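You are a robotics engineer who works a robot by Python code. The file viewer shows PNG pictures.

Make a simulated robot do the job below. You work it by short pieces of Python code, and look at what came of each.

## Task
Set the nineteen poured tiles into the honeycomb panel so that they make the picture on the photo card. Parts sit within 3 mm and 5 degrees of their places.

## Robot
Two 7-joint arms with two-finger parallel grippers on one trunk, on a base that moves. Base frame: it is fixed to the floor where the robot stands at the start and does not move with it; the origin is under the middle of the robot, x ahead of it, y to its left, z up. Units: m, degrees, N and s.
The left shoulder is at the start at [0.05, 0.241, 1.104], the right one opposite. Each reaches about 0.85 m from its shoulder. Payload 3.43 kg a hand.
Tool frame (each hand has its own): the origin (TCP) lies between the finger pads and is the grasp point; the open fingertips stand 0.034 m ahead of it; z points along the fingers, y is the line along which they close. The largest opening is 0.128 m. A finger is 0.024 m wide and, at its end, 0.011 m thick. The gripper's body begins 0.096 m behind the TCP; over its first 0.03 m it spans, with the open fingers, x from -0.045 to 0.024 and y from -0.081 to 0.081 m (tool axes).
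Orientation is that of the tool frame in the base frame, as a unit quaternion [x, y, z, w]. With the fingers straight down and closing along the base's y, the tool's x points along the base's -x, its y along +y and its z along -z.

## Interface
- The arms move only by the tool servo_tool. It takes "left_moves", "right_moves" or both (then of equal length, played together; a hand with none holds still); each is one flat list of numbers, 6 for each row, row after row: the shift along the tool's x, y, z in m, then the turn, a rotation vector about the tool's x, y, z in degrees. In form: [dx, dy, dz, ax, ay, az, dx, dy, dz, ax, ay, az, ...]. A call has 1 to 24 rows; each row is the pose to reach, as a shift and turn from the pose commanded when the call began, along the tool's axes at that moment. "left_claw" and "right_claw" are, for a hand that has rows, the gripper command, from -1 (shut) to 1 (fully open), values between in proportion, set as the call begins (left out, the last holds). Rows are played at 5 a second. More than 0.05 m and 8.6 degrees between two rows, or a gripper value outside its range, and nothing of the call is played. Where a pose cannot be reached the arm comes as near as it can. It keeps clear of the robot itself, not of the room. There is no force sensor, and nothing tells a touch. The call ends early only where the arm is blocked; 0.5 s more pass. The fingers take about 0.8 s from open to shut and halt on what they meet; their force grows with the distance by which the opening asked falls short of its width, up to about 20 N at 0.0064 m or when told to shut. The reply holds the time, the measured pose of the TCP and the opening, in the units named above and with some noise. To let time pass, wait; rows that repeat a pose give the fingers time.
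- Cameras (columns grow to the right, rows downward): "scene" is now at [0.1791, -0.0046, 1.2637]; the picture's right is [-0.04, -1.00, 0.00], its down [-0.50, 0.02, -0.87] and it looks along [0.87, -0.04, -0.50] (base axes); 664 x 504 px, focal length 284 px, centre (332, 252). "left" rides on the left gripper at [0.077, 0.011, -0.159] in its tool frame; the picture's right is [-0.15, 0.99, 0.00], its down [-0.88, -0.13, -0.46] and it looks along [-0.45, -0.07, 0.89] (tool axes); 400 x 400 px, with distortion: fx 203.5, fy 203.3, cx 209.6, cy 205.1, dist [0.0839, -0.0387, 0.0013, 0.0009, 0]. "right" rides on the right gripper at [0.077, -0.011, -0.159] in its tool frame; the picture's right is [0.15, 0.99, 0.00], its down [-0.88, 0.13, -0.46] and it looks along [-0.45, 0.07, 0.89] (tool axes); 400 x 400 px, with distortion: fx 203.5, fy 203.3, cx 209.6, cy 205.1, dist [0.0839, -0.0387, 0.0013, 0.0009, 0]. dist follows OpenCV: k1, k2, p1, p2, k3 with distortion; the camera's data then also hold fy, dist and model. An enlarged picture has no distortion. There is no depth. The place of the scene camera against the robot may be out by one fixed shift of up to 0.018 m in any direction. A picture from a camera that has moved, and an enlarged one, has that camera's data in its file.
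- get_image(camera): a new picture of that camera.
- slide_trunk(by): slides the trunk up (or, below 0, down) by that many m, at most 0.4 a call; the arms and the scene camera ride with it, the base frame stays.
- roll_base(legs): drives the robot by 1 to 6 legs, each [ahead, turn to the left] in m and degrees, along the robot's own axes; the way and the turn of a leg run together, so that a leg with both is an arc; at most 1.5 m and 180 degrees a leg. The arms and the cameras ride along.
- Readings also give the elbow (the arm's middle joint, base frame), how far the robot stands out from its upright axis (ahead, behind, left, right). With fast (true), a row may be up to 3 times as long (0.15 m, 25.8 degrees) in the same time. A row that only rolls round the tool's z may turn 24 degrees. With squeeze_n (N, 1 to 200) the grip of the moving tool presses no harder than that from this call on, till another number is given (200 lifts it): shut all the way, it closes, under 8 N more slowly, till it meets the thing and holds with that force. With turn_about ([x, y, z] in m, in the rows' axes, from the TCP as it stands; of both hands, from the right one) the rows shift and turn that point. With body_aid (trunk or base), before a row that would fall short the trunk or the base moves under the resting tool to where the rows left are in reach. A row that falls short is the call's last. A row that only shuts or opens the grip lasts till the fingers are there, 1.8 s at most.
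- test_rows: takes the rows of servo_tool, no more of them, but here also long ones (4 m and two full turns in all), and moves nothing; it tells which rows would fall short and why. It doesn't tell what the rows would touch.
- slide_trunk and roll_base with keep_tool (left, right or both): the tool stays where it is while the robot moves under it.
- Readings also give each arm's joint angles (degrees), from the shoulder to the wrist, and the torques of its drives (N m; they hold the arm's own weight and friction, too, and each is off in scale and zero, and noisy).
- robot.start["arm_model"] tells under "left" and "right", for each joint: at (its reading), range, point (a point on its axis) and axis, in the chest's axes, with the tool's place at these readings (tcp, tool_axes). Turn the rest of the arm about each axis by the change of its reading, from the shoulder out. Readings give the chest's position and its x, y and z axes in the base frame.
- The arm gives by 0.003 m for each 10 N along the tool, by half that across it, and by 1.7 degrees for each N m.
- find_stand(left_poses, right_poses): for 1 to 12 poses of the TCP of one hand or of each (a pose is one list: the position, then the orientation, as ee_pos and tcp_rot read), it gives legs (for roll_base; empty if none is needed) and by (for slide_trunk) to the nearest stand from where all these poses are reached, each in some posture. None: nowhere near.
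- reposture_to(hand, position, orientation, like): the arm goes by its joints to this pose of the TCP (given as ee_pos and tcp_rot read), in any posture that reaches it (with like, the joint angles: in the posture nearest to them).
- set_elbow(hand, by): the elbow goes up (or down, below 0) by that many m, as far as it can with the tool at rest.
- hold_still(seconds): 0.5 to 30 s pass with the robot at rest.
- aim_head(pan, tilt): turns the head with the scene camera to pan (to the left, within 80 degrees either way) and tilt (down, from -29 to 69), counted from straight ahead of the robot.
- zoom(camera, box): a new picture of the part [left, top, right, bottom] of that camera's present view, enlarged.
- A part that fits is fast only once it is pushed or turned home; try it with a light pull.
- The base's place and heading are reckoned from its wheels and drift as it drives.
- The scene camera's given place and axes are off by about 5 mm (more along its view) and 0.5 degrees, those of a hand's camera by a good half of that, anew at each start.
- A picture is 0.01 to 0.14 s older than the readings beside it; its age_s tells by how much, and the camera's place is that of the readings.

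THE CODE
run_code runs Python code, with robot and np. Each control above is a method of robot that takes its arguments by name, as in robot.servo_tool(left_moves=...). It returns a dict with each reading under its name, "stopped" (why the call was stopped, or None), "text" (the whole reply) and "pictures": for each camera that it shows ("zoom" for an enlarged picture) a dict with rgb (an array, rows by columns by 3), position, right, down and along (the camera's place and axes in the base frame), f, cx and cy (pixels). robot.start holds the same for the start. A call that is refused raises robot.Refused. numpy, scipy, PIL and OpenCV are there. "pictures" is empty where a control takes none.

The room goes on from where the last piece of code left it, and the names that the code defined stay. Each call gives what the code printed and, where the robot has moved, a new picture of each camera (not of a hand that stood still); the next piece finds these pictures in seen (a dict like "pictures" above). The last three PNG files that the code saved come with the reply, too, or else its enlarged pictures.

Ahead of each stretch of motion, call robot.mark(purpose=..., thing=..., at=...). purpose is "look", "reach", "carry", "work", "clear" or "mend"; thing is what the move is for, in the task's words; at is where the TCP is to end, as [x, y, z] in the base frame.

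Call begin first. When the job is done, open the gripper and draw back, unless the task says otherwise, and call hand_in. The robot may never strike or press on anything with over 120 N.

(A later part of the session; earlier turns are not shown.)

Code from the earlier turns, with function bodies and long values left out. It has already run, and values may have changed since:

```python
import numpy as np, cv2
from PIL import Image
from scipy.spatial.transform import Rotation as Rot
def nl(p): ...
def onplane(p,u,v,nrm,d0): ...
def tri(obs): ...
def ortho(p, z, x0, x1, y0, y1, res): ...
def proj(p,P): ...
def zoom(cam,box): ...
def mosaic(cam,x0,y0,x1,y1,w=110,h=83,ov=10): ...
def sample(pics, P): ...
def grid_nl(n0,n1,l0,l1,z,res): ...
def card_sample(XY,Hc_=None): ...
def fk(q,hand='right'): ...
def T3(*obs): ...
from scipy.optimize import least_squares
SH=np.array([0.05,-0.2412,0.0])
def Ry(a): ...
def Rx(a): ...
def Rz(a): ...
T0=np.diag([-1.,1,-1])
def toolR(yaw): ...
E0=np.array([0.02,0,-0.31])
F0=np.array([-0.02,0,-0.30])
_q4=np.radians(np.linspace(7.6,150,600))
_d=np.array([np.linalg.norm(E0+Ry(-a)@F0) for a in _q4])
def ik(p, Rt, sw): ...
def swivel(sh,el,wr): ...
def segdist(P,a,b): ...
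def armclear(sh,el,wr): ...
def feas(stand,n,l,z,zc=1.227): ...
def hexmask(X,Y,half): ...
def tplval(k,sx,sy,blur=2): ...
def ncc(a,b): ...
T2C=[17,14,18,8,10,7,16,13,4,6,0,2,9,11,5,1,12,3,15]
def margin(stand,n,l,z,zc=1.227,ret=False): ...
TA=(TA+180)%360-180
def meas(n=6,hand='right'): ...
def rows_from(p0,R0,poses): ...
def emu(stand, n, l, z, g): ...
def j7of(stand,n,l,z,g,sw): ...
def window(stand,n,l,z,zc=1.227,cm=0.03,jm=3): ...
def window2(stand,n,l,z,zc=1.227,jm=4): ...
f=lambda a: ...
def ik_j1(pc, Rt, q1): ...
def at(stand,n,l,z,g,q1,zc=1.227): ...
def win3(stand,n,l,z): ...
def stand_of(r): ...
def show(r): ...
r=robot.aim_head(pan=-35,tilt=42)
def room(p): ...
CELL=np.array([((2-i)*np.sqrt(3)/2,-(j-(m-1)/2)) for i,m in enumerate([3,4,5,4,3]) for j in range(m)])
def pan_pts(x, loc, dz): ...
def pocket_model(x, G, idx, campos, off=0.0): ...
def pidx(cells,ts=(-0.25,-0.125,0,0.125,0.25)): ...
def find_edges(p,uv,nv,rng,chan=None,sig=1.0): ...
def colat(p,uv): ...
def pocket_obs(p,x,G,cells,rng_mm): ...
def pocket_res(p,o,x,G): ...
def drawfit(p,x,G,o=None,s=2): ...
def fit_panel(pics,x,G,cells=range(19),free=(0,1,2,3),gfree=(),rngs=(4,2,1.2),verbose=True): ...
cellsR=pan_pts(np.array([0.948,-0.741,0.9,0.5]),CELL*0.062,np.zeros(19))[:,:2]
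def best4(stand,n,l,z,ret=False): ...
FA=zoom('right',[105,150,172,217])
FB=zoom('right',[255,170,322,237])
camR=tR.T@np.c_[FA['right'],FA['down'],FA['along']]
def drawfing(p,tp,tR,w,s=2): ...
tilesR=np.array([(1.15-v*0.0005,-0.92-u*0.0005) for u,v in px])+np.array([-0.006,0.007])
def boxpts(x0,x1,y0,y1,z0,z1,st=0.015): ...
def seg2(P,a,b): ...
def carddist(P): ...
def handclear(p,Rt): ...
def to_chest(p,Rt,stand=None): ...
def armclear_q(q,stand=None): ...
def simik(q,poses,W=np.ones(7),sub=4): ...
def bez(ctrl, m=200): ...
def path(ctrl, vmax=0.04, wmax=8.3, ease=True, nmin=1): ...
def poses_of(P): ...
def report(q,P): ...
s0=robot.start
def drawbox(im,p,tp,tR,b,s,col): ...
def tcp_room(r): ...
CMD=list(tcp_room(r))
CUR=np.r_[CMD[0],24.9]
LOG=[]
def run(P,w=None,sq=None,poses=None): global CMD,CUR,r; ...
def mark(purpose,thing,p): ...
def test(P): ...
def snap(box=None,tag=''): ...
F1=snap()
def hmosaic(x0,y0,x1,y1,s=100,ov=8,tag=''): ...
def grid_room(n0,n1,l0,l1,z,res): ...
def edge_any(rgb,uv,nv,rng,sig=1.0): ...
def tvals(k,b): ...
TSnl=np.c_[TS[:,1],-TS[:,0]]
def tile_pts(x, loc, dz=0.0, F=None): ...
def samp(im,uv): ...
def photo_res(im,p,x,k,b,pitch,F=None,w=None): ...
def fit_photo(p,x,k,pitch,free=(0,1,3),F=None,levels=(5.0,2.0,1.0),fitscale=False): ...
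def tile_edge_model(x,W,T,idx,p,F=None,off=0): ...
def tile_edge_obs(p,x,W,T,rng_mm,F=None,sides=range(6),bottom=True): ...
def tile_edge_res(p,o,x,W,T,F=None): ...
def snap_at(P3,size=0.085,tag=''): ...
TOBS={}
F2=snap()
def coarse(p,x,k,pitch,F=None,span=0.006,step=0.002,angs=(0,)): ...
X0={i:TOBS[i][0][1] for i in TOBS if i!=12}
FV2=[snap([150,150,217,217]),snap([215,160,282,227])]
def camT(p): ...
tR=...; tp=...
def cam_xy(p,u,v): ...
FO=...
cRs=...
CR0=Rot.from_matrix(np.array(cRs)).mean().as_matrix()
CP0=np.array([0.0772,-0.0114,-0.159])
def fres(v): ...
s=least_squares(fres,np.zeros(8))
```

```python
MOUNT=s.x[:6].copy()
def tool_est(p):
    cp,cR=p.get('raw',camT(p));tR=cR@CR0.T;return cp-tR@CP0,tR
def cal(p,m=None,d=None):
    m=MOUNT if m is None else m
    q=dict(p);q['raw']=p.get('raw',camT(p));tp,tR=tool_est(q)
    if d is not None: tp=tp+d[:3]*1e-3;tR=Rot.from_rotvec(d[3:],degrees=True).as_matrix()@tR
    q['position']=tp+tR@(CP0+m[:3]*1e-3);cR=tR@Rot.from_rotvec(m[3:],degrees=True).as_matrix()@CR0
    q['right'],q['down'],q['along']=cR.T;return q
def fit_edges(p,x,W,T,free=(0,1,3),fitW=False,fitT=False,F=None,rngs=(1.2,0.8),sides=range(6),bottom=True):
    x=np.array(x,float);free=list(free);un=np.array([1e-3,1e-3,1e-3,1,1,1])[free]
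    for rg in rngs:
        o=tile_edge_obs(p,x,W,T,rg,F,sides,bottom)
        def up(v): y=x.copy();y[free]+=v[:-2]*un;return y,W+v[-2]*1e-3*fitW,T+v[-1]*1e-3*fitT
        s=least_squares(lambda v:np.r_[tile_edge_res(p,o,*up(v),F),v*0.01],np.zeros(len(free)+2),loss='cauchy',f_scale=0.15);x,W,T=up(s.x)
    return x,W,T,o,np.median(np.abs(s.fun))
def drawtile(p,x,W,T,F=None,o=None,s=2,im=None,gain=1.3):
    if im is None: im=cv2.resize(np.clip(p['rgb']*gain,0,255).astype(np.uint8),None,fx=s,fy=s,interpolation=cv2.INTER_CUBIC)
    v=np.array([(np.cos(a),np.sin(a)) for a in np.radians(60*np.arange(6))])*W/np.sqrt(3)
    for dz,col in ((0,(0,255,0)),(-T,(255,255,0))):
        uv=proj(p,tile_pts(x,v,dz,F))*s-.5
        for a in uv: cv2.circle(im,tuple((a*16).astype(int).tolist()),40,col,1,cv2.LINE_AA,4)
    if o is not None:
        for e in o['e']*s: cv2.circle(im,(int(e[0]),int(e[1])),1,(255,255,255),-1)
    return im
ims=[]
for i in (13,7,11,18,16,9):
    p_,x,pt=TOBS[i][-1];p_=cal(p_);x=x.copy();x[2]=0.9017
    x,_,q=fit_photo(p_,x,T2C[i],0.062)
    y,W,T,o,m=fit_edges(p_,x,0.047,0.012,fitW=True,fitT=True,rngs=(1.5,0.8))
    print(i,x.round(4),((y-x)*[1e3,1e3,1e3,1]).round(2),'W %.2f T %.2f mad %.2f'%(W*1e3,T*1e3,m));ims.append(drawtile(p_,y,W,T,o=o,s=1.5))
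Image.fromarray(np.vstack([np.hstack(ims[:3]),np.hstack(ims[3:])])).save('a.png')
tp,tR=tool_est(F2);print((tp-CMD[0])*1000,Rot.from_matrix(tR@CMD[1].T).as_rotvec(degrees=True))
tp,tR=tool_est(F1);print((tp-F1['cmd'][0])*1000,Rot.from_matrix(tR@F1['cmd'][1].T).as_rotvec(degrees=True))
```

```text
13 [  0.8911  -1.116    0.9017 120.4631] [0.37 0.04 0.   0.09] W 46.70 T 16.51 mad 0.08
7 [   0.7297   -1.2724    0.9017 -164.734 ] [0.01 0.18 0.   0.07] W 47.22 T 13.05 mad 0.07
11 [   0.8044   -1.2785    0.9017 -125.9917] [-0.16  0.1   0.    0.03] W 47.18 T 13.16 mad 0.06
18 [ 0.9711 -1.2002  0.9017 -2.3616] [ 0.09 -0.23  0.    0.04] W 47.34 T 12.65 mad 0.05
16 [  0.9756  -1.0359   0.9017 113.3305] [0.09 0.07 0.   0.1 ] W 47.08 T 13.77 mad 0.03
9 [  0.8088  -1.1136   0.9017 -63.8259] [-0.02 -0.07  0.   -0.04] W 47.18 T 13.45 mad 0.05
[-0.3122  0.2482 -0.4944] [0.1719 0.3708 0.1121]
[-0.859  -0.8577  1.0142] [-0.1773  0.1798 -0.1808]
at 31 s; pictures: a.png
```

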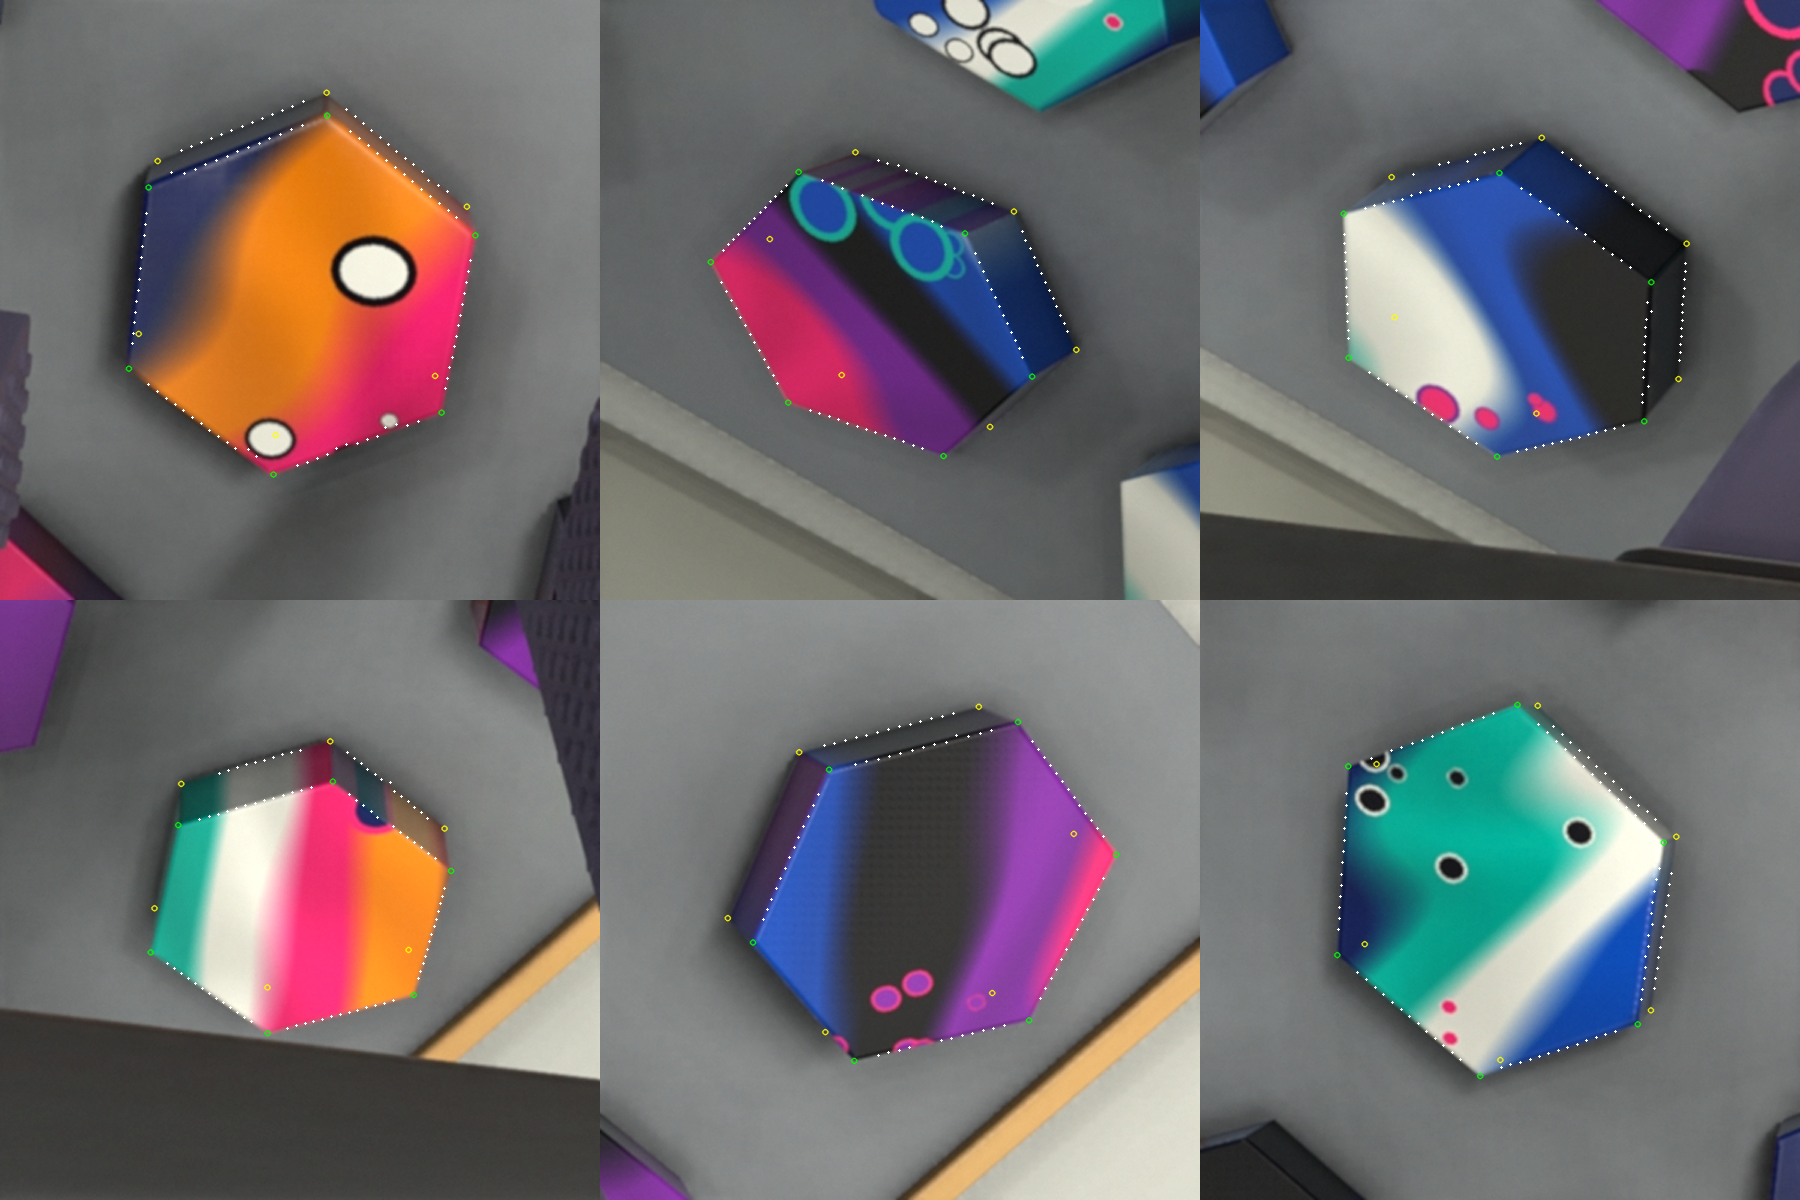

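```python
PT=0.062;WT=0.0472;TT=0.013
tg=np.array([0.8914,-1.1162,0.929,-59.6])
P=path([CUR,tg],vmax=0.025)
mark('reach','orange and pink tile',tg);run(P)
def inhand(k,ang0,x0=None,verbose=True,free=(0,1,2,3)):
    # tile pose in a frame at the TCP with z up: x along -tool x, y along tool y
    f=cal(snap());tp,tR=tool_est(f);F=(tp,tR@T0.T)
    x=np.array([0,0,-0.027,ang0,0,0]) if x0 is None else np.array(x0,float)
    p_=cal(snap_at(F[0]+F[1]@x[:3],size=0.066))
    if x0 is None: x=coarse(p_,x,k,PT,F,span=0.003,step=0.0015)
    x,_,q=fit_photo(p_,x,k,PT,free=free,F=F)
    y,_,_,o,m=fit_edges(p_,x,WT,TT,free=free,F=F,sides=[s for s in range(6) if abs(np.cos(np.radians(30+60*s+x[3])))>0.3],rngs=(0.8,0.6),bottom=False)
    if verbose: print(' in hand photo',(x*[1e3,1e3,1e3,1,1,1]).round(2),'q %.3f'%q,'edge',(y*[1e3,1e3,1e3,1,1,1]).round(2),'mad %.2f n %d'%(m,len(o['e'])))
    return x,y,p_,F,o
x,y,p_,F,o=inhand(11,180)
print('world',tile_pts(x,np.zeros((1,2)),0,F))
Image.fromarray(drawtile(p_,x,WT,TT,F,o)).save('a.png')
```

```text
t 32.2 err mm [-1.3  2.   8.2] deg [ 0.5  -0.93 -0.02] w 0.0608 q [110.7, 84.9, -123.9, 72.4, -83.8, 76.9, -109.1] zc 1.2272 clear 0.148 0.162
  !! None {"right joints allow a turn about the tool's z of": [280.0, -60.0]}
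 in hand photo [  83.11   11.21 -230.97  214.45    0.      0.  ] q 0.839 edge [  82.56   10.12 -227.15  210.37    0.      0.  ] mad 0.03 n 9
world [[ 0.9459 -1.1788  0.7071]]
at 32 s; pictures: scene, right, a.png
```

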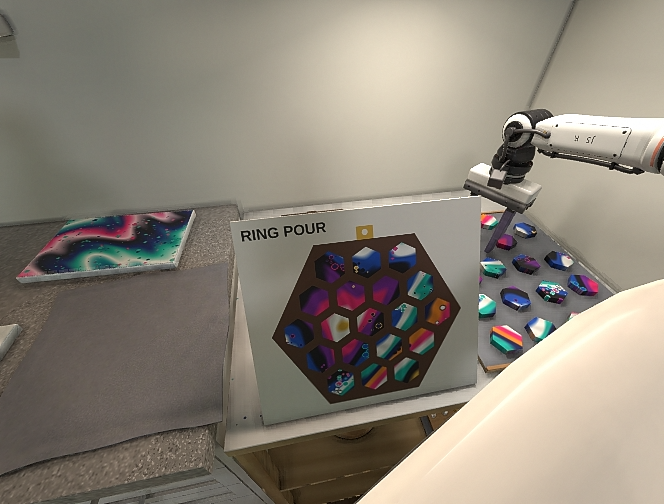

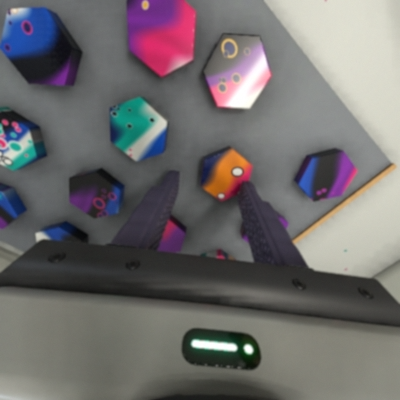

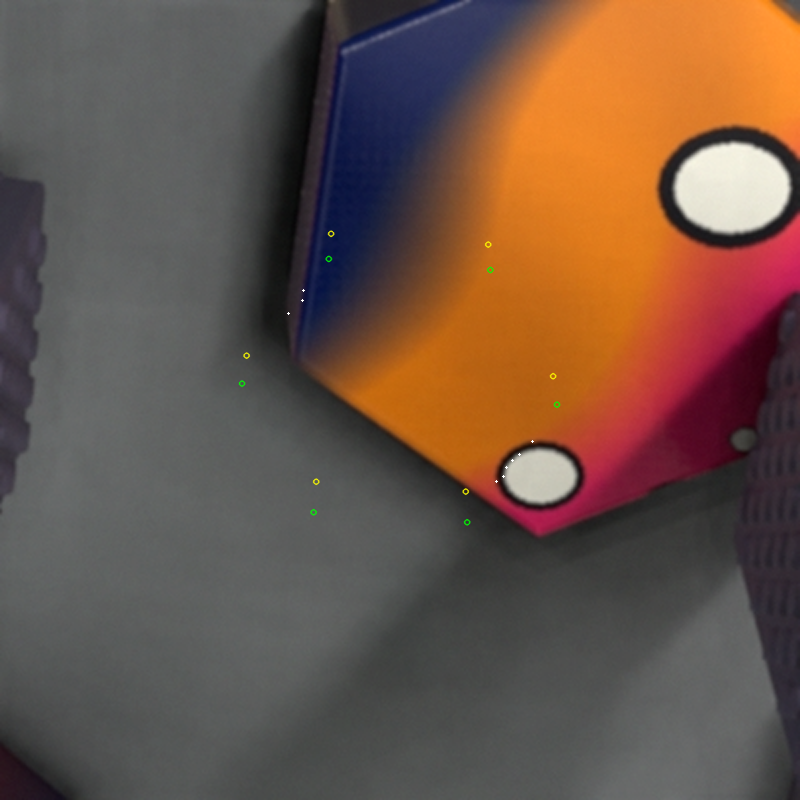

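```python
print(r['text'])
f=cal(snap());tp,tR=tool_est(f);print('tool',tp,(tp-CMD[0])*1000,Rot.from_matrix(tR@CMD[1].T).as_rotvec(degrees=True))
for i in (13,9,16,12,10):
    x0=TOBS[i][-1][1].copy();x0[2]=0.9017
    p_=cal(snap_at(x0[:3],size=0.11));x=coarse(p_,x0,T2C[i],PT,span=0.024,step=0.003)
    x,_,q=fit_photo(p_,x,T2C[i],PT);print(i,x.round(4),((x-x0)*[1e3,1e3,1e3,1]).round(1),q)
print(LOG[-1]['P'])
Image.fromarray(snap([150,110,300,260])['rgb']).resize((1000,1000),Image.LANCZOS).save('a.png')
```

```text
time: 32.2
left_ee_pos: [0.6571, 0.1952, 1.2517]
left_tcp_rot: [-0.525, 0.851, 0.0, 0.001]
left_grip_width: 0.128
left_joint angles: [119.7, 34.0, -90.5, 67.0, -72.6, 114.0, -143.2]
left_joint torques: [12.69, -0.82, 4.17, -1.71, -0.1, 0.11, 0.13]
left_elbow: [0.4229, 0.0572, 1.3594]
right_ee_pos: [1.3891, -0.3227, 0.9372]
right_tcp_rot: [0.185, 0.983, 0.009, 0.002]
right_grip_width: 0.0608
right_joint angles: [110.7, 84.9, -123.9, 72.4, -83.8, 76.9, -109.1]
right_joint torques: [3.38, -3.61, 1.35, 1.56, 0.21, -0.09, 0.0]
right_elbow: [1.1843, -0.5342, 1.2312]
right joints allow a turn about the tool's z of: [280.0, -60.0]
trunk travel left (down, up): [-0.399, 0.002]
robot x, y, heading: [0.6504, -0.3779, 63.1]
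stands out: [0.559, 0.28, 0.461, 0.682]
chest position: [0.6501, -0.3754, 1.2272]
chest axes: [[0.4505, 0.8928, 0.0013], [-0.8928, 0.4505, -0.0016], [-0.002, -0.0005, 1.0]]
head pan, tilt: [-35.0, 42.1]
tool [ 0.8901 -1.1144  0.9376] [-1.252   1.7898  8.56  ] [ 0.419  -1.0266 -0.0897]
13 [  0.8967  -1.0956   0.9017 120.7284] [ 5.6 19.9  0.   0.4] 0.9606906703315001
9 [  0.8085  -1.113    0.9017 -63.8966] [-0.5 -0.1  0.  -0. ] 0.9901737753747821
16 [  0.9764  -1.0352   0.9017 113.0168] [ 0.7  0.3  0.  -0.3] 0.997080090639427
12 [  0.848   -1.0263   0.9017 -84.7427] [-0.3  0.5  0.  -0.3] 0.9341105083089862
10 [ 0.806  -1.1959  0.9017 52.7676] [-0.5 -0.9  0.  -0.1] 0.9879361702878807
[[  0.8916  -1.1147   0.9909 -59.7307]
 [  0.8915  -1.1151   0.9746 -59.6964]
 [  0.8915  -1.1156   0.9544 -59.6536]
 [  0.8914  -1.116    0.9381 -59.6193]
 [  0.8914  -1.1162   0.929  -59.6   ]]
at 32 s; pictures: a.png
```

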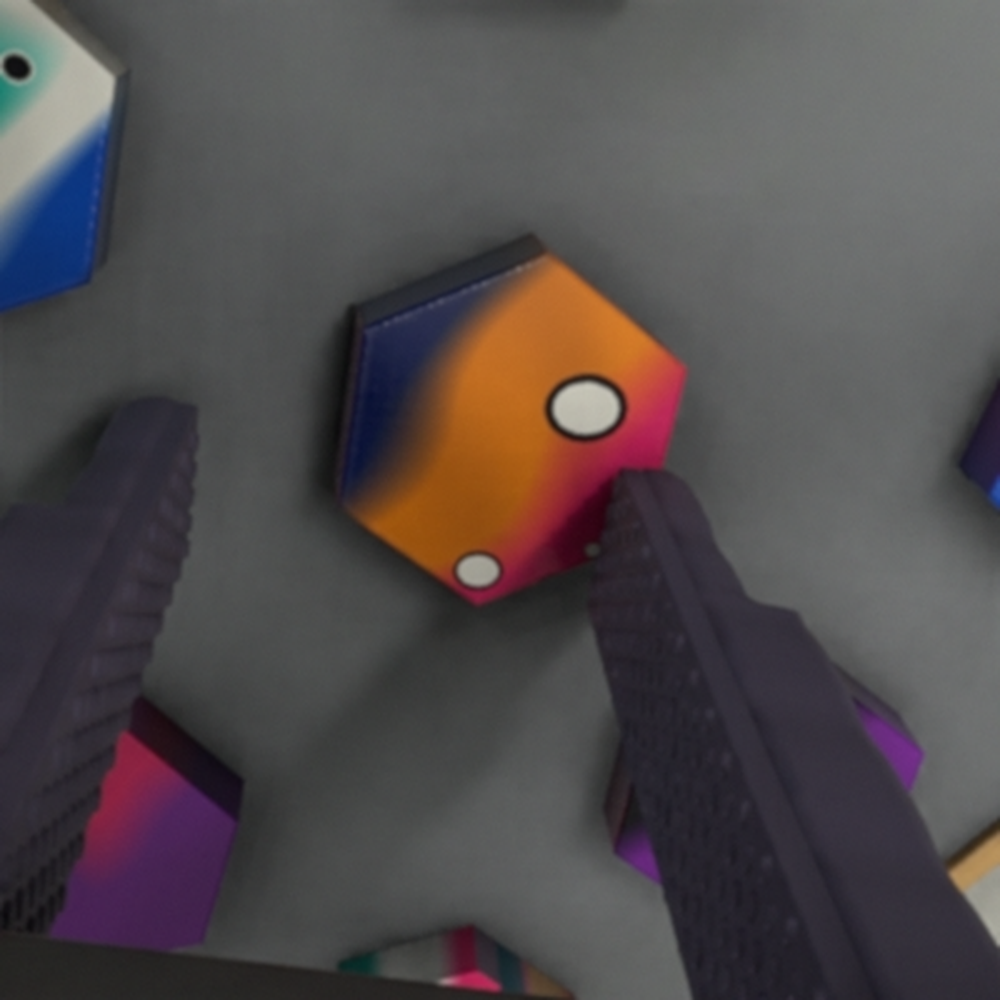

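```python
tg=CUR+[0,0,0.018,0]
P=path([CUR,tg],vmax=0.005,ease=False)
mark('mend','orange and pink tile',tg);run(P)
f=cal(snap());tp,tR=tool_est(f);print('tool',tp,(tp-CMD[0])*1000,Rot.from_matrix(tR@CMD[1].T).as_rotvec(degrees=True))
def find_tile(i,x0,span=0.006,step=0.002,size=0.09):
    p_=cal(snap_at(x0[:3],size=size));x=coarse(p_,x0,T2C[i],PT,span=span,step=step)
    x,_,q=fit_photo(p_,x,T2C[i],PT);return x,q,p_
x13,q,_=find_tile(13,np.array([0.8967,-1.0956,0.9017,120.7]),span=0.02,step=0.004,size=0.11);print(x13,q)
print(r['right_joint torques'],r['chest position'],r['chest axes'])
for L_ in LOG:
    q=L_['r']['right_joint angles'];pts=fk(q)[2];print(swivel(SH,pts[3],pts[5]).round(1),end=' ')
```

```text
t 33.4 err mm [-1.1 -0.3  0.2] deg [0.  0.  0.1] w 0.0616 q [111.7, 84.9, -122.7, 72.4, -84.8, 80.0, -109.0] zc 1.2272 clear 0.150 0.162
  !! None {"right joints allow a turn about the tool's z of": [280.0, -60.0]}
tool [ 0.8899 -1.1158  0.9468] [-1.539   0.3647 -0.191 ] [0.0563 0.0368 0.0743]
[  0.8953  -1.0957   0.9017 120.1366] 0.9797507164353424
[10.13, -4.38, 3.89, -0.64, -0.07, 0.08, -0.1] [0.6519, -0.3758, 1.2272] [[0.4503, 0.8929, 0.0], [-0.8929, 0.4503, 0.0], [0.0, 0.0, 1.0]]
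5.6 3.0 11.9 10.1
at 33 s; pictures: scene, right, 145_zoom.png
```

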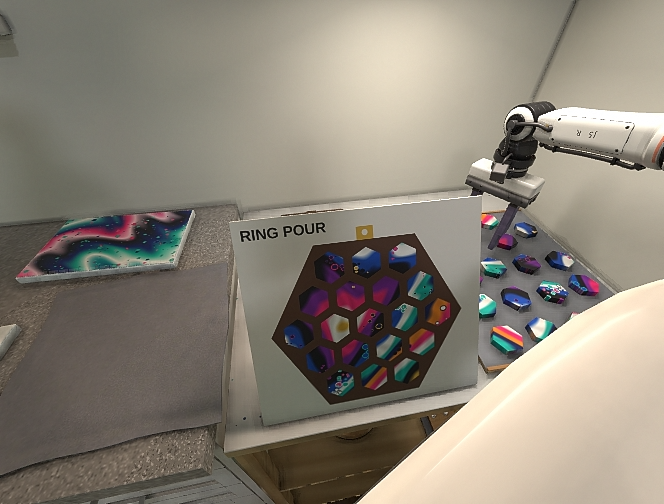

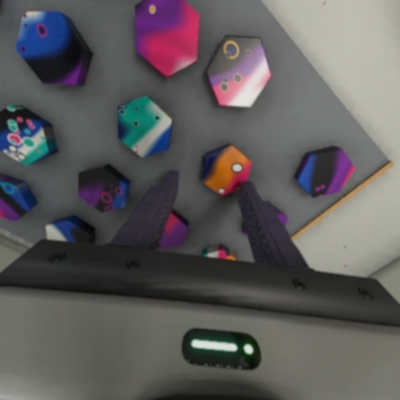

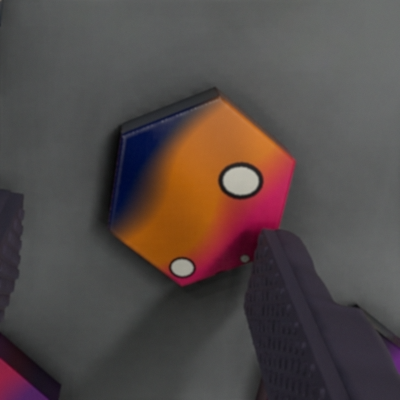

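```python
tg=np.array([x13[0]+0.001,x13[1],0.940,x13[3]-180])
P=path([CUR,np.r_[tg[:2],CUR[2],tg[3]],tg],vmax=0.007,ease=False)
mark('mend','orange and pink tile',tg);run(P,w=0.07)
f=cal(snap());tp,tR=tool_est(f);print('tool',tp,(tp-CMD[0])*1000,Rot.from_matrix(tR@CMD[1].T).as_rotvec(degrees=True))
x,y,p_,F,o=inhand(11,180,x0=[0,0,-0.038,180,0,0])
print('world',tile_pts(x,np.zeros((1,2)),0,F))
Image.fromarray(drawtile(p_,x,WT,TT,F,o)).save('a.png')
```

```text
t 34.4 err mm [-1.6  0.9 -1.3] deg [0.01 0.16 0.36] w 0.0699 q [109.9, 82.8, -122.9, 73.6, -83.9, 78.1, -106.0] zc 1.2272 clear 0.136 0.169
  !! None {"right joints allow a turn about the tool's z of": [270.0, -60.0]}
tool [ 0.8938 -1.0958  0.9381] [-2.4639 -0.1603 -1.942 ] [-0.0796  0.0316  0.1972]
 in hand photo [  0.82   0.59 -36.83 179.79   0.     0.  ] q 0.996 edge [  0.66   0.63 -36.63 179.57   0.     0.  ] mad 0.03 n 46
world [[ 0.8947 -1.0963  0.9012]]
at 34 s; pictures: scene, right, a.png
```

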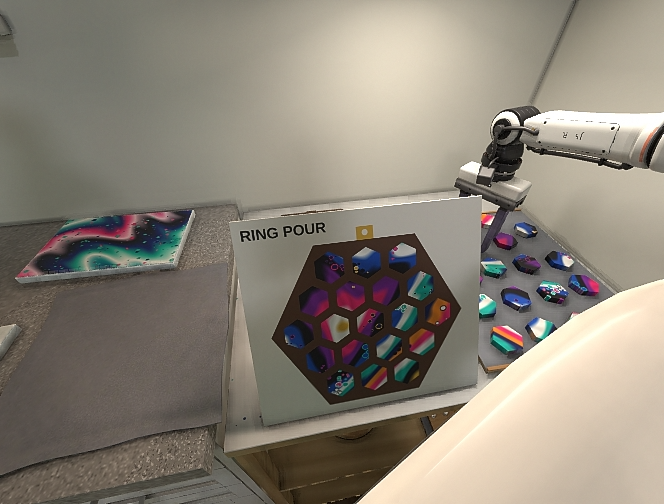

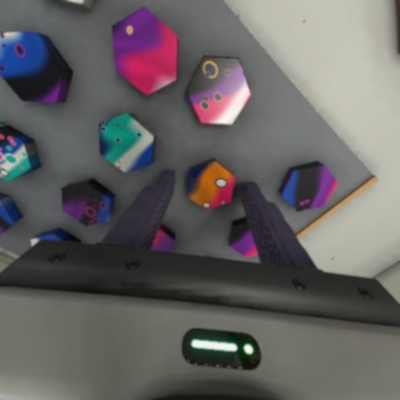

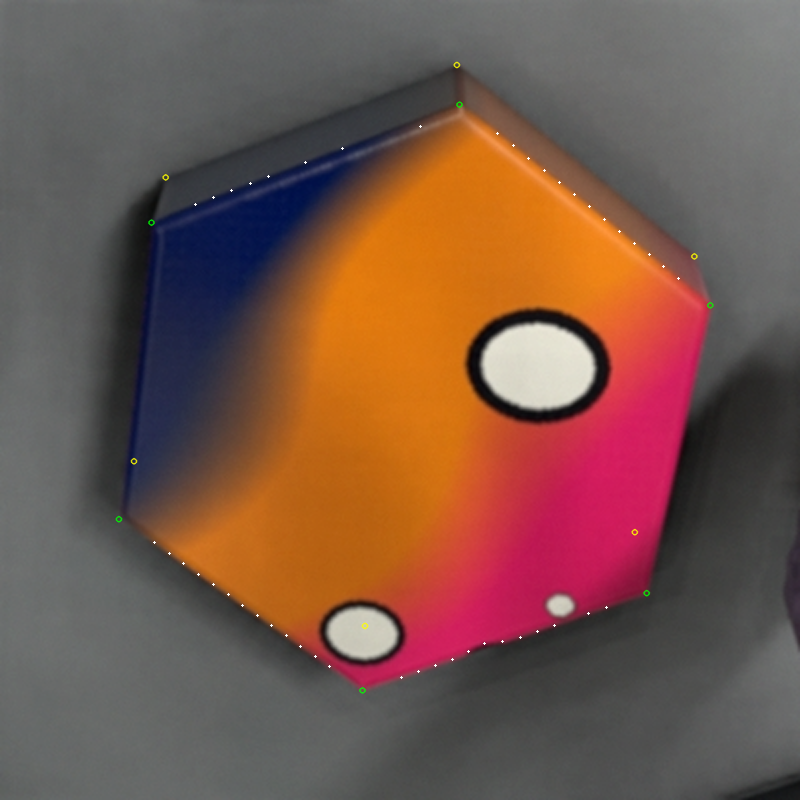

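```python
def track():
    f=cal(snap());tp,tR=tool_est(f);e=(tp-CMD[0])*1000;a=Rot.from_matrix(tR@CMD[1].T).as_rotvec(degrees=True)
    print(' cam-based err',e.round(2),a.round(2),'age',f['age_s']);return tp,tR
d=F[1]@np.array([x[0],x[1],x[2]+0.027])
tg=CUR+np.r_[d,-0.2]
P=path([CUR,tg],vmax=0.004,ease=False)
mark('reach','orange and pink tile',tg);run(P);track()
x,y,p_,F,o=inhand(11,180)
print('world',tile_pts(x,np.zeros((1,2)),0,F))
```

```text
t 35.5 err mm [-0.5  0.1  1.2] deg [-0.07  0.09  0.09] w 0.0699 q [108.3, 82.1, -123.3, 72.8, -83.0, 76.3, -105.9] zc 1.2272 clear 0.134 0.171
  !! None {"right joints allow a turn about the tool's z of": [280.0, -60.0]}
 cam-based err [-0.32  0.4  -0.53] [-0.14  0.01 -0.06] age 0.042
 in hand photo [ -0.15  -0.7  -27.71 180.24   0.     0.  ] q 0.997 edge [ -0.32  -0.67 -27.51 180.     0.     0.  ] mad 0.03 n 45
world [[ 0.8962 -1.096   0.9019]]
at 35 s; pictures: scene, right, 157_zoom.png
```

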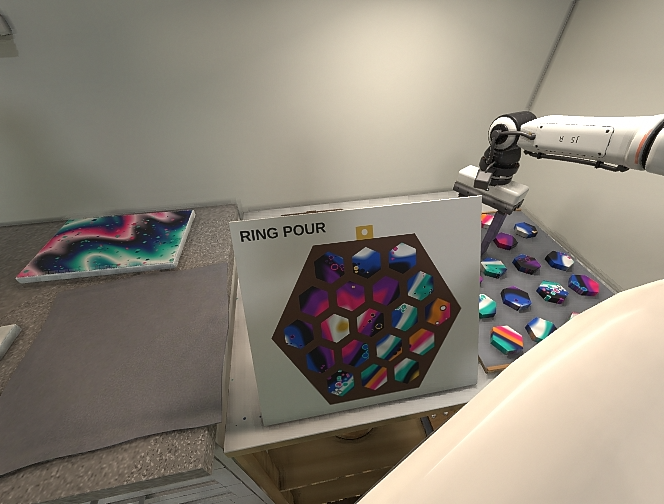

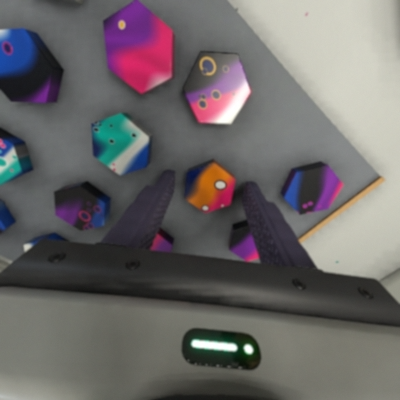

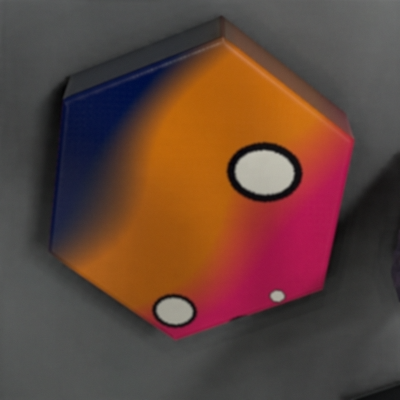

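```python
mark('reach','orange and pink tile',CUR)
run([CUR],w=0.0,sq=10);track()
x,y,p_,F,o=inhand(11,180)
Image.fromarray(drawtile(p_,x,WT,TT,F,o)).save('a.png')
```

```text
t 37.0 err mm [-0.7 -0.   1. ] deg [-0.07  0.09  0.09] w 0.0466 q [108.3, 82.2, -123.3, 72.8, -83.0, 76.3, -105.9] zc 1.2272 clear 0.135 0.170
  !! None {"right joints allow a turn about the tool's z of": [280.0, -60.0]}
 cam-based err [-0.37  0.38 -0.73] [-0.15  0.02 -0.07] age 0.02
 in hand photo [ -0.    -0.21 -27.47 180.18   0.     0.  ] q 0.983 edge [ -0.2   -0.15 -27.19 179.94   0.     0.  ] mad 0.03 n 45
at 37 s; pictures: scene, right, a.png
```

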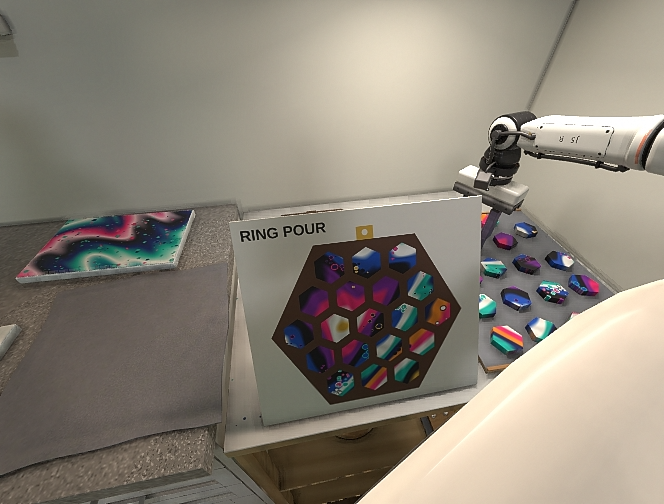

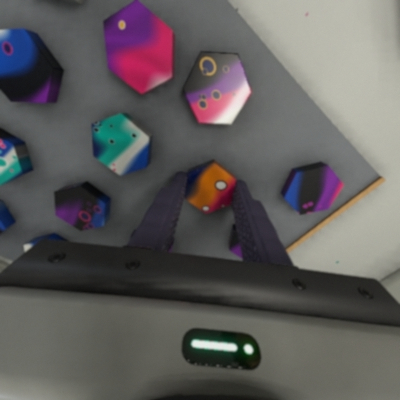

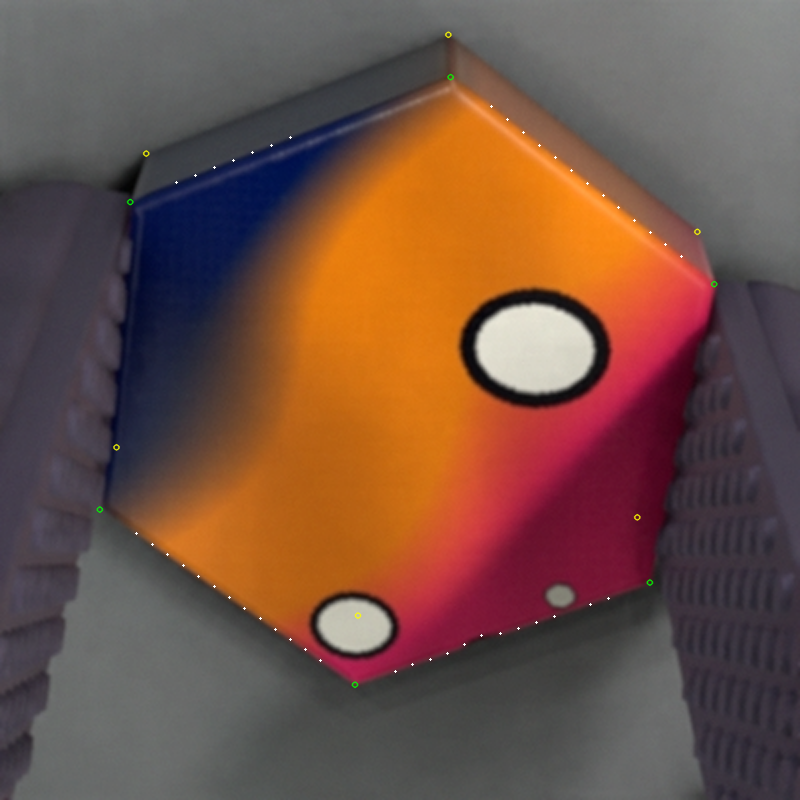

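```python
def ik_j3(pc,Rt,q3):
    w=pc-Rt[:,2]*0.236-SH;d=np.linalg.norm(w)
    if d>_d[0] or d<_d[-1]: return None
    q4=np.interp(-d,-_d,_q4);u=Rz(-np.radians(q3))@(E0+Ry(-q4)@F0)
    rho=np.hypot(u[1],u[2]);ph=np.arctan2(u[2],u[1])
    if abs(w[1]/rho)>1: return None
    out=[]
    for sg in (-1,1):
        q2=ph-sg*np.arccos(w[1]/rho);v=Rx(-q2)@u
        q1=np.arctan2(w[2],w[0])-np.arctan2(v[2],v[0]);q1=(q1+np.pi/2)%(2*np.pi)-np.pi/2;q2=(q2+np.pi/2)%(2*np.pi)-np.pi/2
        Rs=Ry(-q1)@Rx(-q2)@Rz(-np.radians(q3))
        c=Rot.from_matrix((Rs@Ry(-q4)).T@Rt@T0.T).as_euler('ZYZ',degrees=True);wr=lambda x:(x+180)%360-180
        out.append(np.array([*np.degrees([q1,q2]),q3,np.degrees(q4),wr(-c[0]+180),c[1],wr(-c[2]+180)]))
    return out
def clear_j3(P,q3):
    c=[]
    for p_,Rt in poses_of(P):
        s=ik_j3(*to_chest(p_,Rt),q3)
        s=[] if s is None else [q for q in s if 40<q[0]<170]
        c.append(min([armclear_q(q)[0] for q in s]) if s else 9)
    return round(min(c),3)
for c in range(19):
    print(c,[clear_j3([np.r_[cellsR[c],0.937,180]],q3) for q3 in (-105,-115,-123,-132)],end='; ')
PAN=np.array([0.9478,-0.7405,0.902,0.6]);GEO=np.array([0.062,0.0483,0.0045])
def cellpos(c,pan=None): return pan_pts(PAN if pan is None else pan,CELL[[c]]*GEO[0],np.zeros(1))[0]
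cp=cellpos(11);zf=cp[2]-GEO[2]+TT+0.0273
P=path([CUR,CUR+[0,0,0.065,-8],np.r_[cp[:2],zf+0.06,-172],np.r_[cp[:2],zf+0.02,PAN[3]-180]])
print();Q=report(r['right_joint angles'],P);print([clear_j3(P,q3) for q3 in (-105,-115,-123)],test(P));print(P.round(3))
```

```text
0 [9, 9, 9, 9]; 1 [9, 9, 9, 9]; 2 [9, 9, 9, 9]; 3 [9, 9, 9, 9]; 4 [np.float64(-0.005), np.float64(-0.003), np.float64(-0.002), np.float64(-0.001)]; 5 [np.float64(0.009), np.float64(0.019), np.float64(0.027), np.float64(0.034)]; 6 [np.float64(0.013), np.float64(0.024), np.float64(0.032), np.float64(0.041)]; 7 [np.float64(0.006), np.float64(0.015), np.float64(0.022), np.float64(0.028)]; 8 [np.float64(0.017), np.float64(0.031), np.float64(0.042), np.float64(0.051)]; 9 [np.float64(0.019), np.float64(0.036), np.float64(0.047), np.float64(0.059)]; 10 [np.float64(0.021), np.float64(0.034), np.float64(0.046), np.float64(0.058)]; 11 [np.float64(0.031), np.float64(0.039), np.float64(0.047), np.float64(0.055)]; 12 [np.float64(0.022), np.float64(0.039), np.float64(0.049), np.float64(0.058)]; 13 [np.float64(0.022), np.float64(0.039), np.float64(0.051), np.float64(0.061)]; 14 [np.float64(0.02), np.float64(0.034), np.float64(0.046), np.float64(0.057)]; 15 [np.float64(0.022), np.float64(0.031), np.float64(0.04), np.float64(0.049)]; 16 [np.float64(0.02), np.float64(0.034), np.float64(0.042), np.float64(0.047)]; 17 [np.float64(0.016), np.float64(0.029), np.float64(0.037), np.float64(0.044)]; 18 [np.float64(0.01), np.float64(0.021), np.float64(0.028), np.float64(0.037)]; 
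rows 16 hand-card 0.110 hand-wall 0.210 arm-card 0.056 elbow-wall 0.173 jmargin [56. 66. 25. 66. 80. 31. 70.] q end [ 104.   51. -122.   68.  -74.   75.   36.]
[np.float64(0.04), np.float64(0.049), np.float64(0.057)] every row is in reach
[[   0.898   -1.094    0.947  -63.242]
 [   0.9     -1.084    0.966  -69.857]
 [   0.903   -1.069    0.978  -78.126]
 [   0.907   -1.053    0.986  -86.394]
 [   0.911   -1.035    0.991  -94.663]
 [   0.915   -1.018    0.994 -102.931]
 [   0.919   -1.       0.996 -111.2  ]
 [   0.923   -0.982    0.996 -119.468]
 [   0.927   -0.963    0.996 -127.737]
 [   0.931   -0.945    0.996 -136.005]
 [   0.935   -0.927    0.994 -144.274]
 [   0.939   -0.91     0.992 -152.542]
 [   0.943   -0.894    0.988 -160.811]
 [   0.946   -0.878    0.98  -169.079]
 [   0.948   -0.868    0.97  -175.694]
 [   0.949   -0.864    0.958 -179.4  ]]
at 37 s; pictures: scene
```

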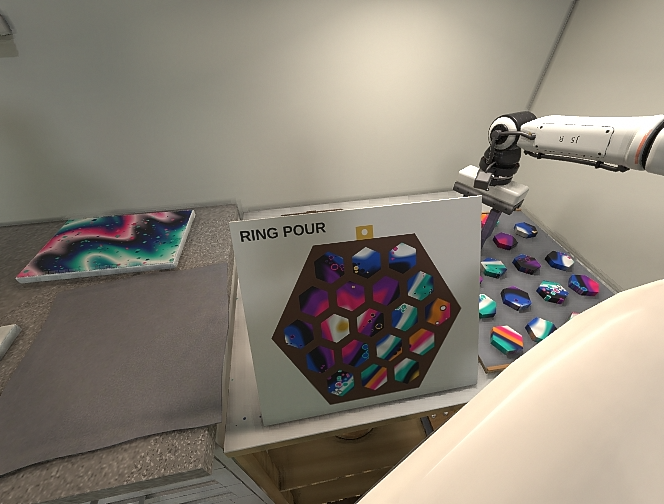

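```python
mark('carry','orange and pink tile',np.r_[cp[:2],zf])
run(P);track()
x,y,p_,F,o=inhand(11,180,x0=x)
def panel_pics(cells=range(19),s=100):
    f=cal(snap());uv=proj(f,np.array([cellpos(c) for c in cells]))
    x0,y0=np.clip(uv.min(0)-35,0,400);x1,y1=np.clip(uv.max(0)+35,0,400);y1=min(y1,275)
    return [cal(p) for p in hmosaic(int(min(x0,400-s)),int(min(y0,275-s)),int(x1),int(y1),s=s,ov=4,tag='panel')]
PV2=panel_pics(s=134)
xa,Ga,oa=fit_panel(PV2,PAN,GEO,free=(0,1,2,3),gfree=(1,2))
xb,Gb,ob=fit_panel(PV2,PAN,GEO,free=(0,1,2,3))
Image.fromarray(drawfit(cal(snap([60,0,400,300])),xa,Ga,s=3)).save('a.png')
```

```text
t 40.6 err mm [-0.2  0.1  0.4] deg [ 0.25  0.03 -0.  ] w 0.0466 q [103.5, 52.8, -119.8, 69.2, -75.0, 75.5, 36.8] zc 1.2272 clear 0.055 0.291
  !! None {"right joints allow a turn about the tool's z of": [140.0, -210.0]}
 cam-based err [-0.84  1.05 -0.73] [ 0.19  0.23 -0.05] age 0.027
 in hand photo [  0.1   -0.22 -27.69 180.34   0.     0.  ] q 0.955 edge [  0.72  -0.53 -29.48 179.92   0.     0.  ] mad 0.05 n 50
[ 0.9471 -0.7405  0.899   0.6908] [62.     48.4777  4.485 ] n 588 mad mm 0.042
[ 0.9472 -0.7405  0.899   0.7055] [62.  48.3  4.5] n 590 mad mm 0.101
at 41 s; pictures: scene, right, a.png
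```

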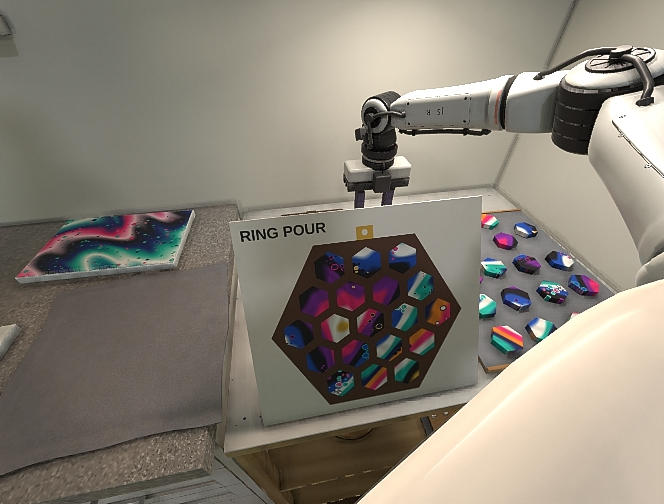

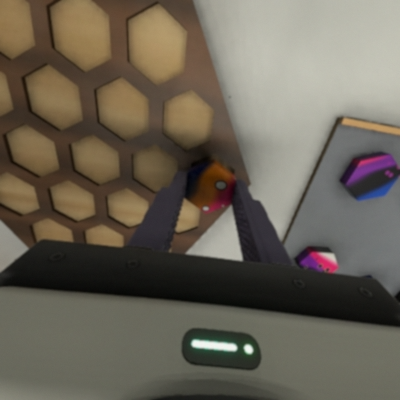

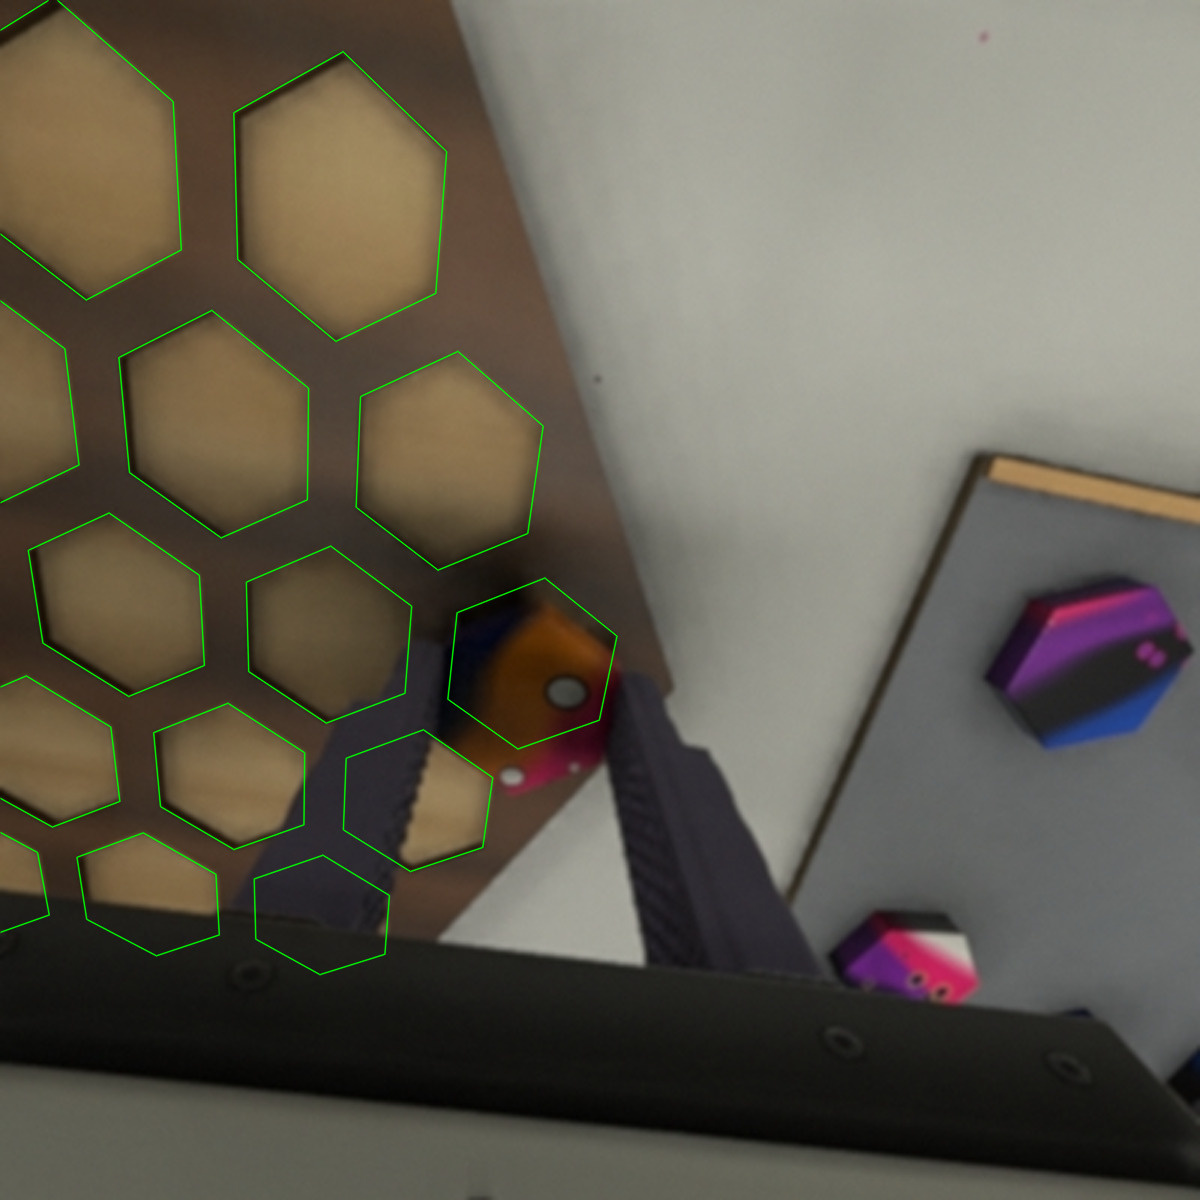

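```python
GEO=np.array([0.062,0.04848,0.0045]);PAN=xa.copy()
HOLD=np.array([-0.0001,-0.0002,-0.02735,180.05,0,0])
def frame():
    f=cal(snap());tp,tR=tool_est(f);return (tp,tR@T0.T)
def offset(c,pan,hold,F):
    # shift (and turn) that takes the held tile to its seat
    top=tile_pts(hold,np.zeros((1,2)),0,F)[0];ax=tile_pts(hold,np.array([[1.,0]]),0,F)[0]-top
    seat=cellpos(c,pan)+[0,0,TT-GEO[2]];da=(pan[3]-np.degrees(np.arctan2(ax[1],ax[0]))+180)%360-180
    tilt=Rot.from_matrix(F[1]).apply([0,0,1])
    print(' to seat mm',((seat-top)*1000).round(2),'turn %.2f'%da,'tilt',np.degrees(tilt[:2]).round(2));return np.r_[seat-top,da]
d=offset(11,xa,HOLD,frame())
tg=CUR+d+[0,0,0.0065,0]
P=path([CUR,np.r_[tg[:2],(CUR[2]+tg[2])/2,tg[3]],tg],vmax=0.006,ease=False)
run(P);track()
xa,Ga,oa=fit_panel(panel_pics(s=134),PAN,GEO)
d=offset(11,xa,HOLD,frame())
x,y,p_,F,o=inhand(11,180,x0=HOLD)
Image.fromarray(drawtile(p_,HOLD,WT,TT,F,o,gain=2.5)).save('a.png')
```

```text
to seat mm [  0.4   -1.35 -22.27] turn 0.09 tilt [ 0.23 -0.19]
t 41.5 err mm [ 0.5  1.1 -1.3] deg [ 0.25  0.03 -0.09] w 0.0466 q [101.3, 52.5, -119.8, 68.5, -75.2, 73.5, 36.3] zc 1.2272 clear 0.046 0.293
  !! None {"right joints allow a turn about the tool's z of": [140.0, -210.0]}
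 cam-based err [-0.73 -0.77 -1.63] [ 0.27  0.19 -0.01] age 0.041
[ 0.9468 -0.7431  0.8994  0.6863] [62.   48.48  4.5 ] n 516 mad mm 0.041
 to seat mm [-0.49 -0.81 -5.16] turn -0.05 tilt [ 0.19 -0.27]
 in hand photo [  0.11  -0.22 -27.7  180.31   0.     0.  ] q 0.958 edge [  1.13   0.05 -29.66 180.05   0.     0.  ] mad 0.02 n 48
at 42 s; pictures: scene, right, a.png
```

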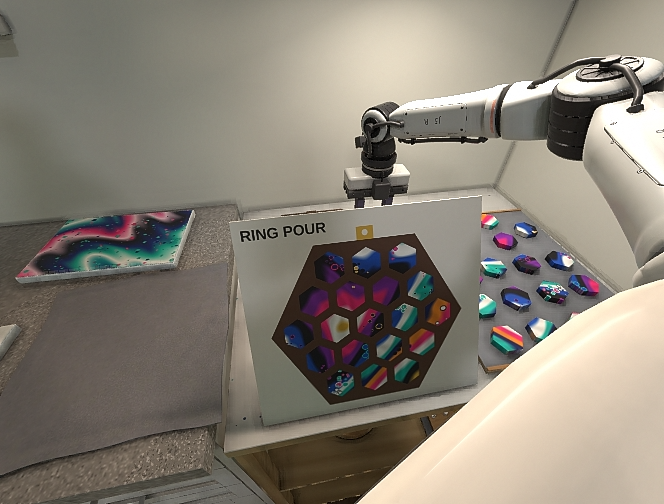

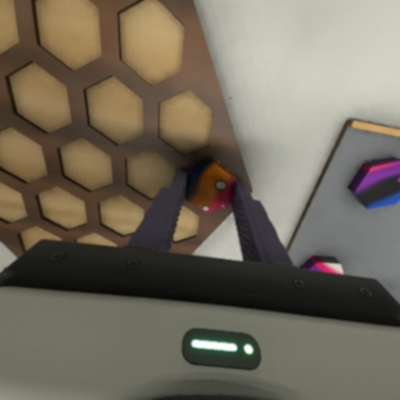

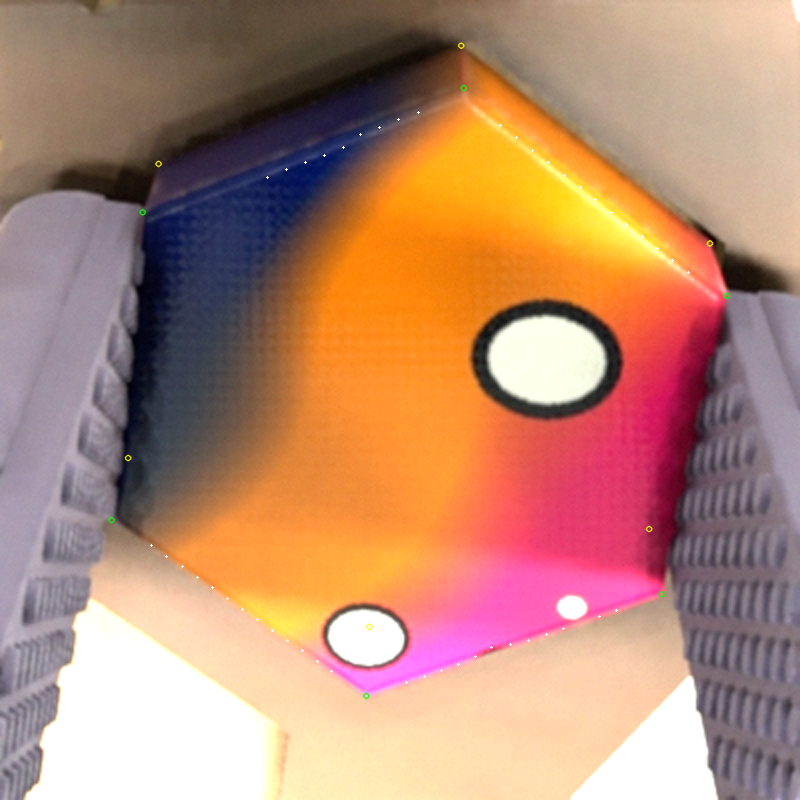

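```python
a=CUR+[d[0],d[1],0,d[3]]
P=np.array([a,a+[0,0,-0.002,0],a+[0,0,-0.004,0],a+[0,0,d[2]-0.001,0]])
run(P);track()
xa,Ga,oa=fit_panel(panel_pics(s=134),PAN,GEO)
d=offset(11,xa,HOLD,frame())
x,y,p_,F,o=inhand(11,180,x0=HOLD)
print(r['right_joint torques'])
Image.fromarray(drawtile(p_,HOLD,WT,TT,F,o,gain=2.5)).save('a.png')
```

```text
t 42.5 err mm [ 1.3 -0.   1.8] deg [ 0.25  0.03 -0.04] w 0.0466 q [100.8, 52.6, -119.8, 68.4, -75.3, 73.0, 36.2] zc 1.2273 clear 0.045 0.293
  !! None {"right joints allow a turn about the tool's z of": [140.0, -210.0]}
 cam-based err [-1.17  0.86  1.46] [0.27 0.21 0.03] age 0.038
[ 0.9462 -0.7408  0.9004  0.6684] [62.   48.48  4.5 ] n 500 mad mm 0.046
 to seat mm [-0.23  0.67 -1.04] turn -0.05 tilt [ 0.21 -0.27]
 in hand photo [  0.11  -0.22 -27.7  180.31   0.     0.  ] q 0.958 edge [  1.13   0.06 -29.62 180.18   0.     0.  ] mad 0.02 n 48
[16.63, -1.67, 3.67, -1.38, -0.25, -0.17, -0.02]
at 43 s; pictures: scene, right, a.png
```

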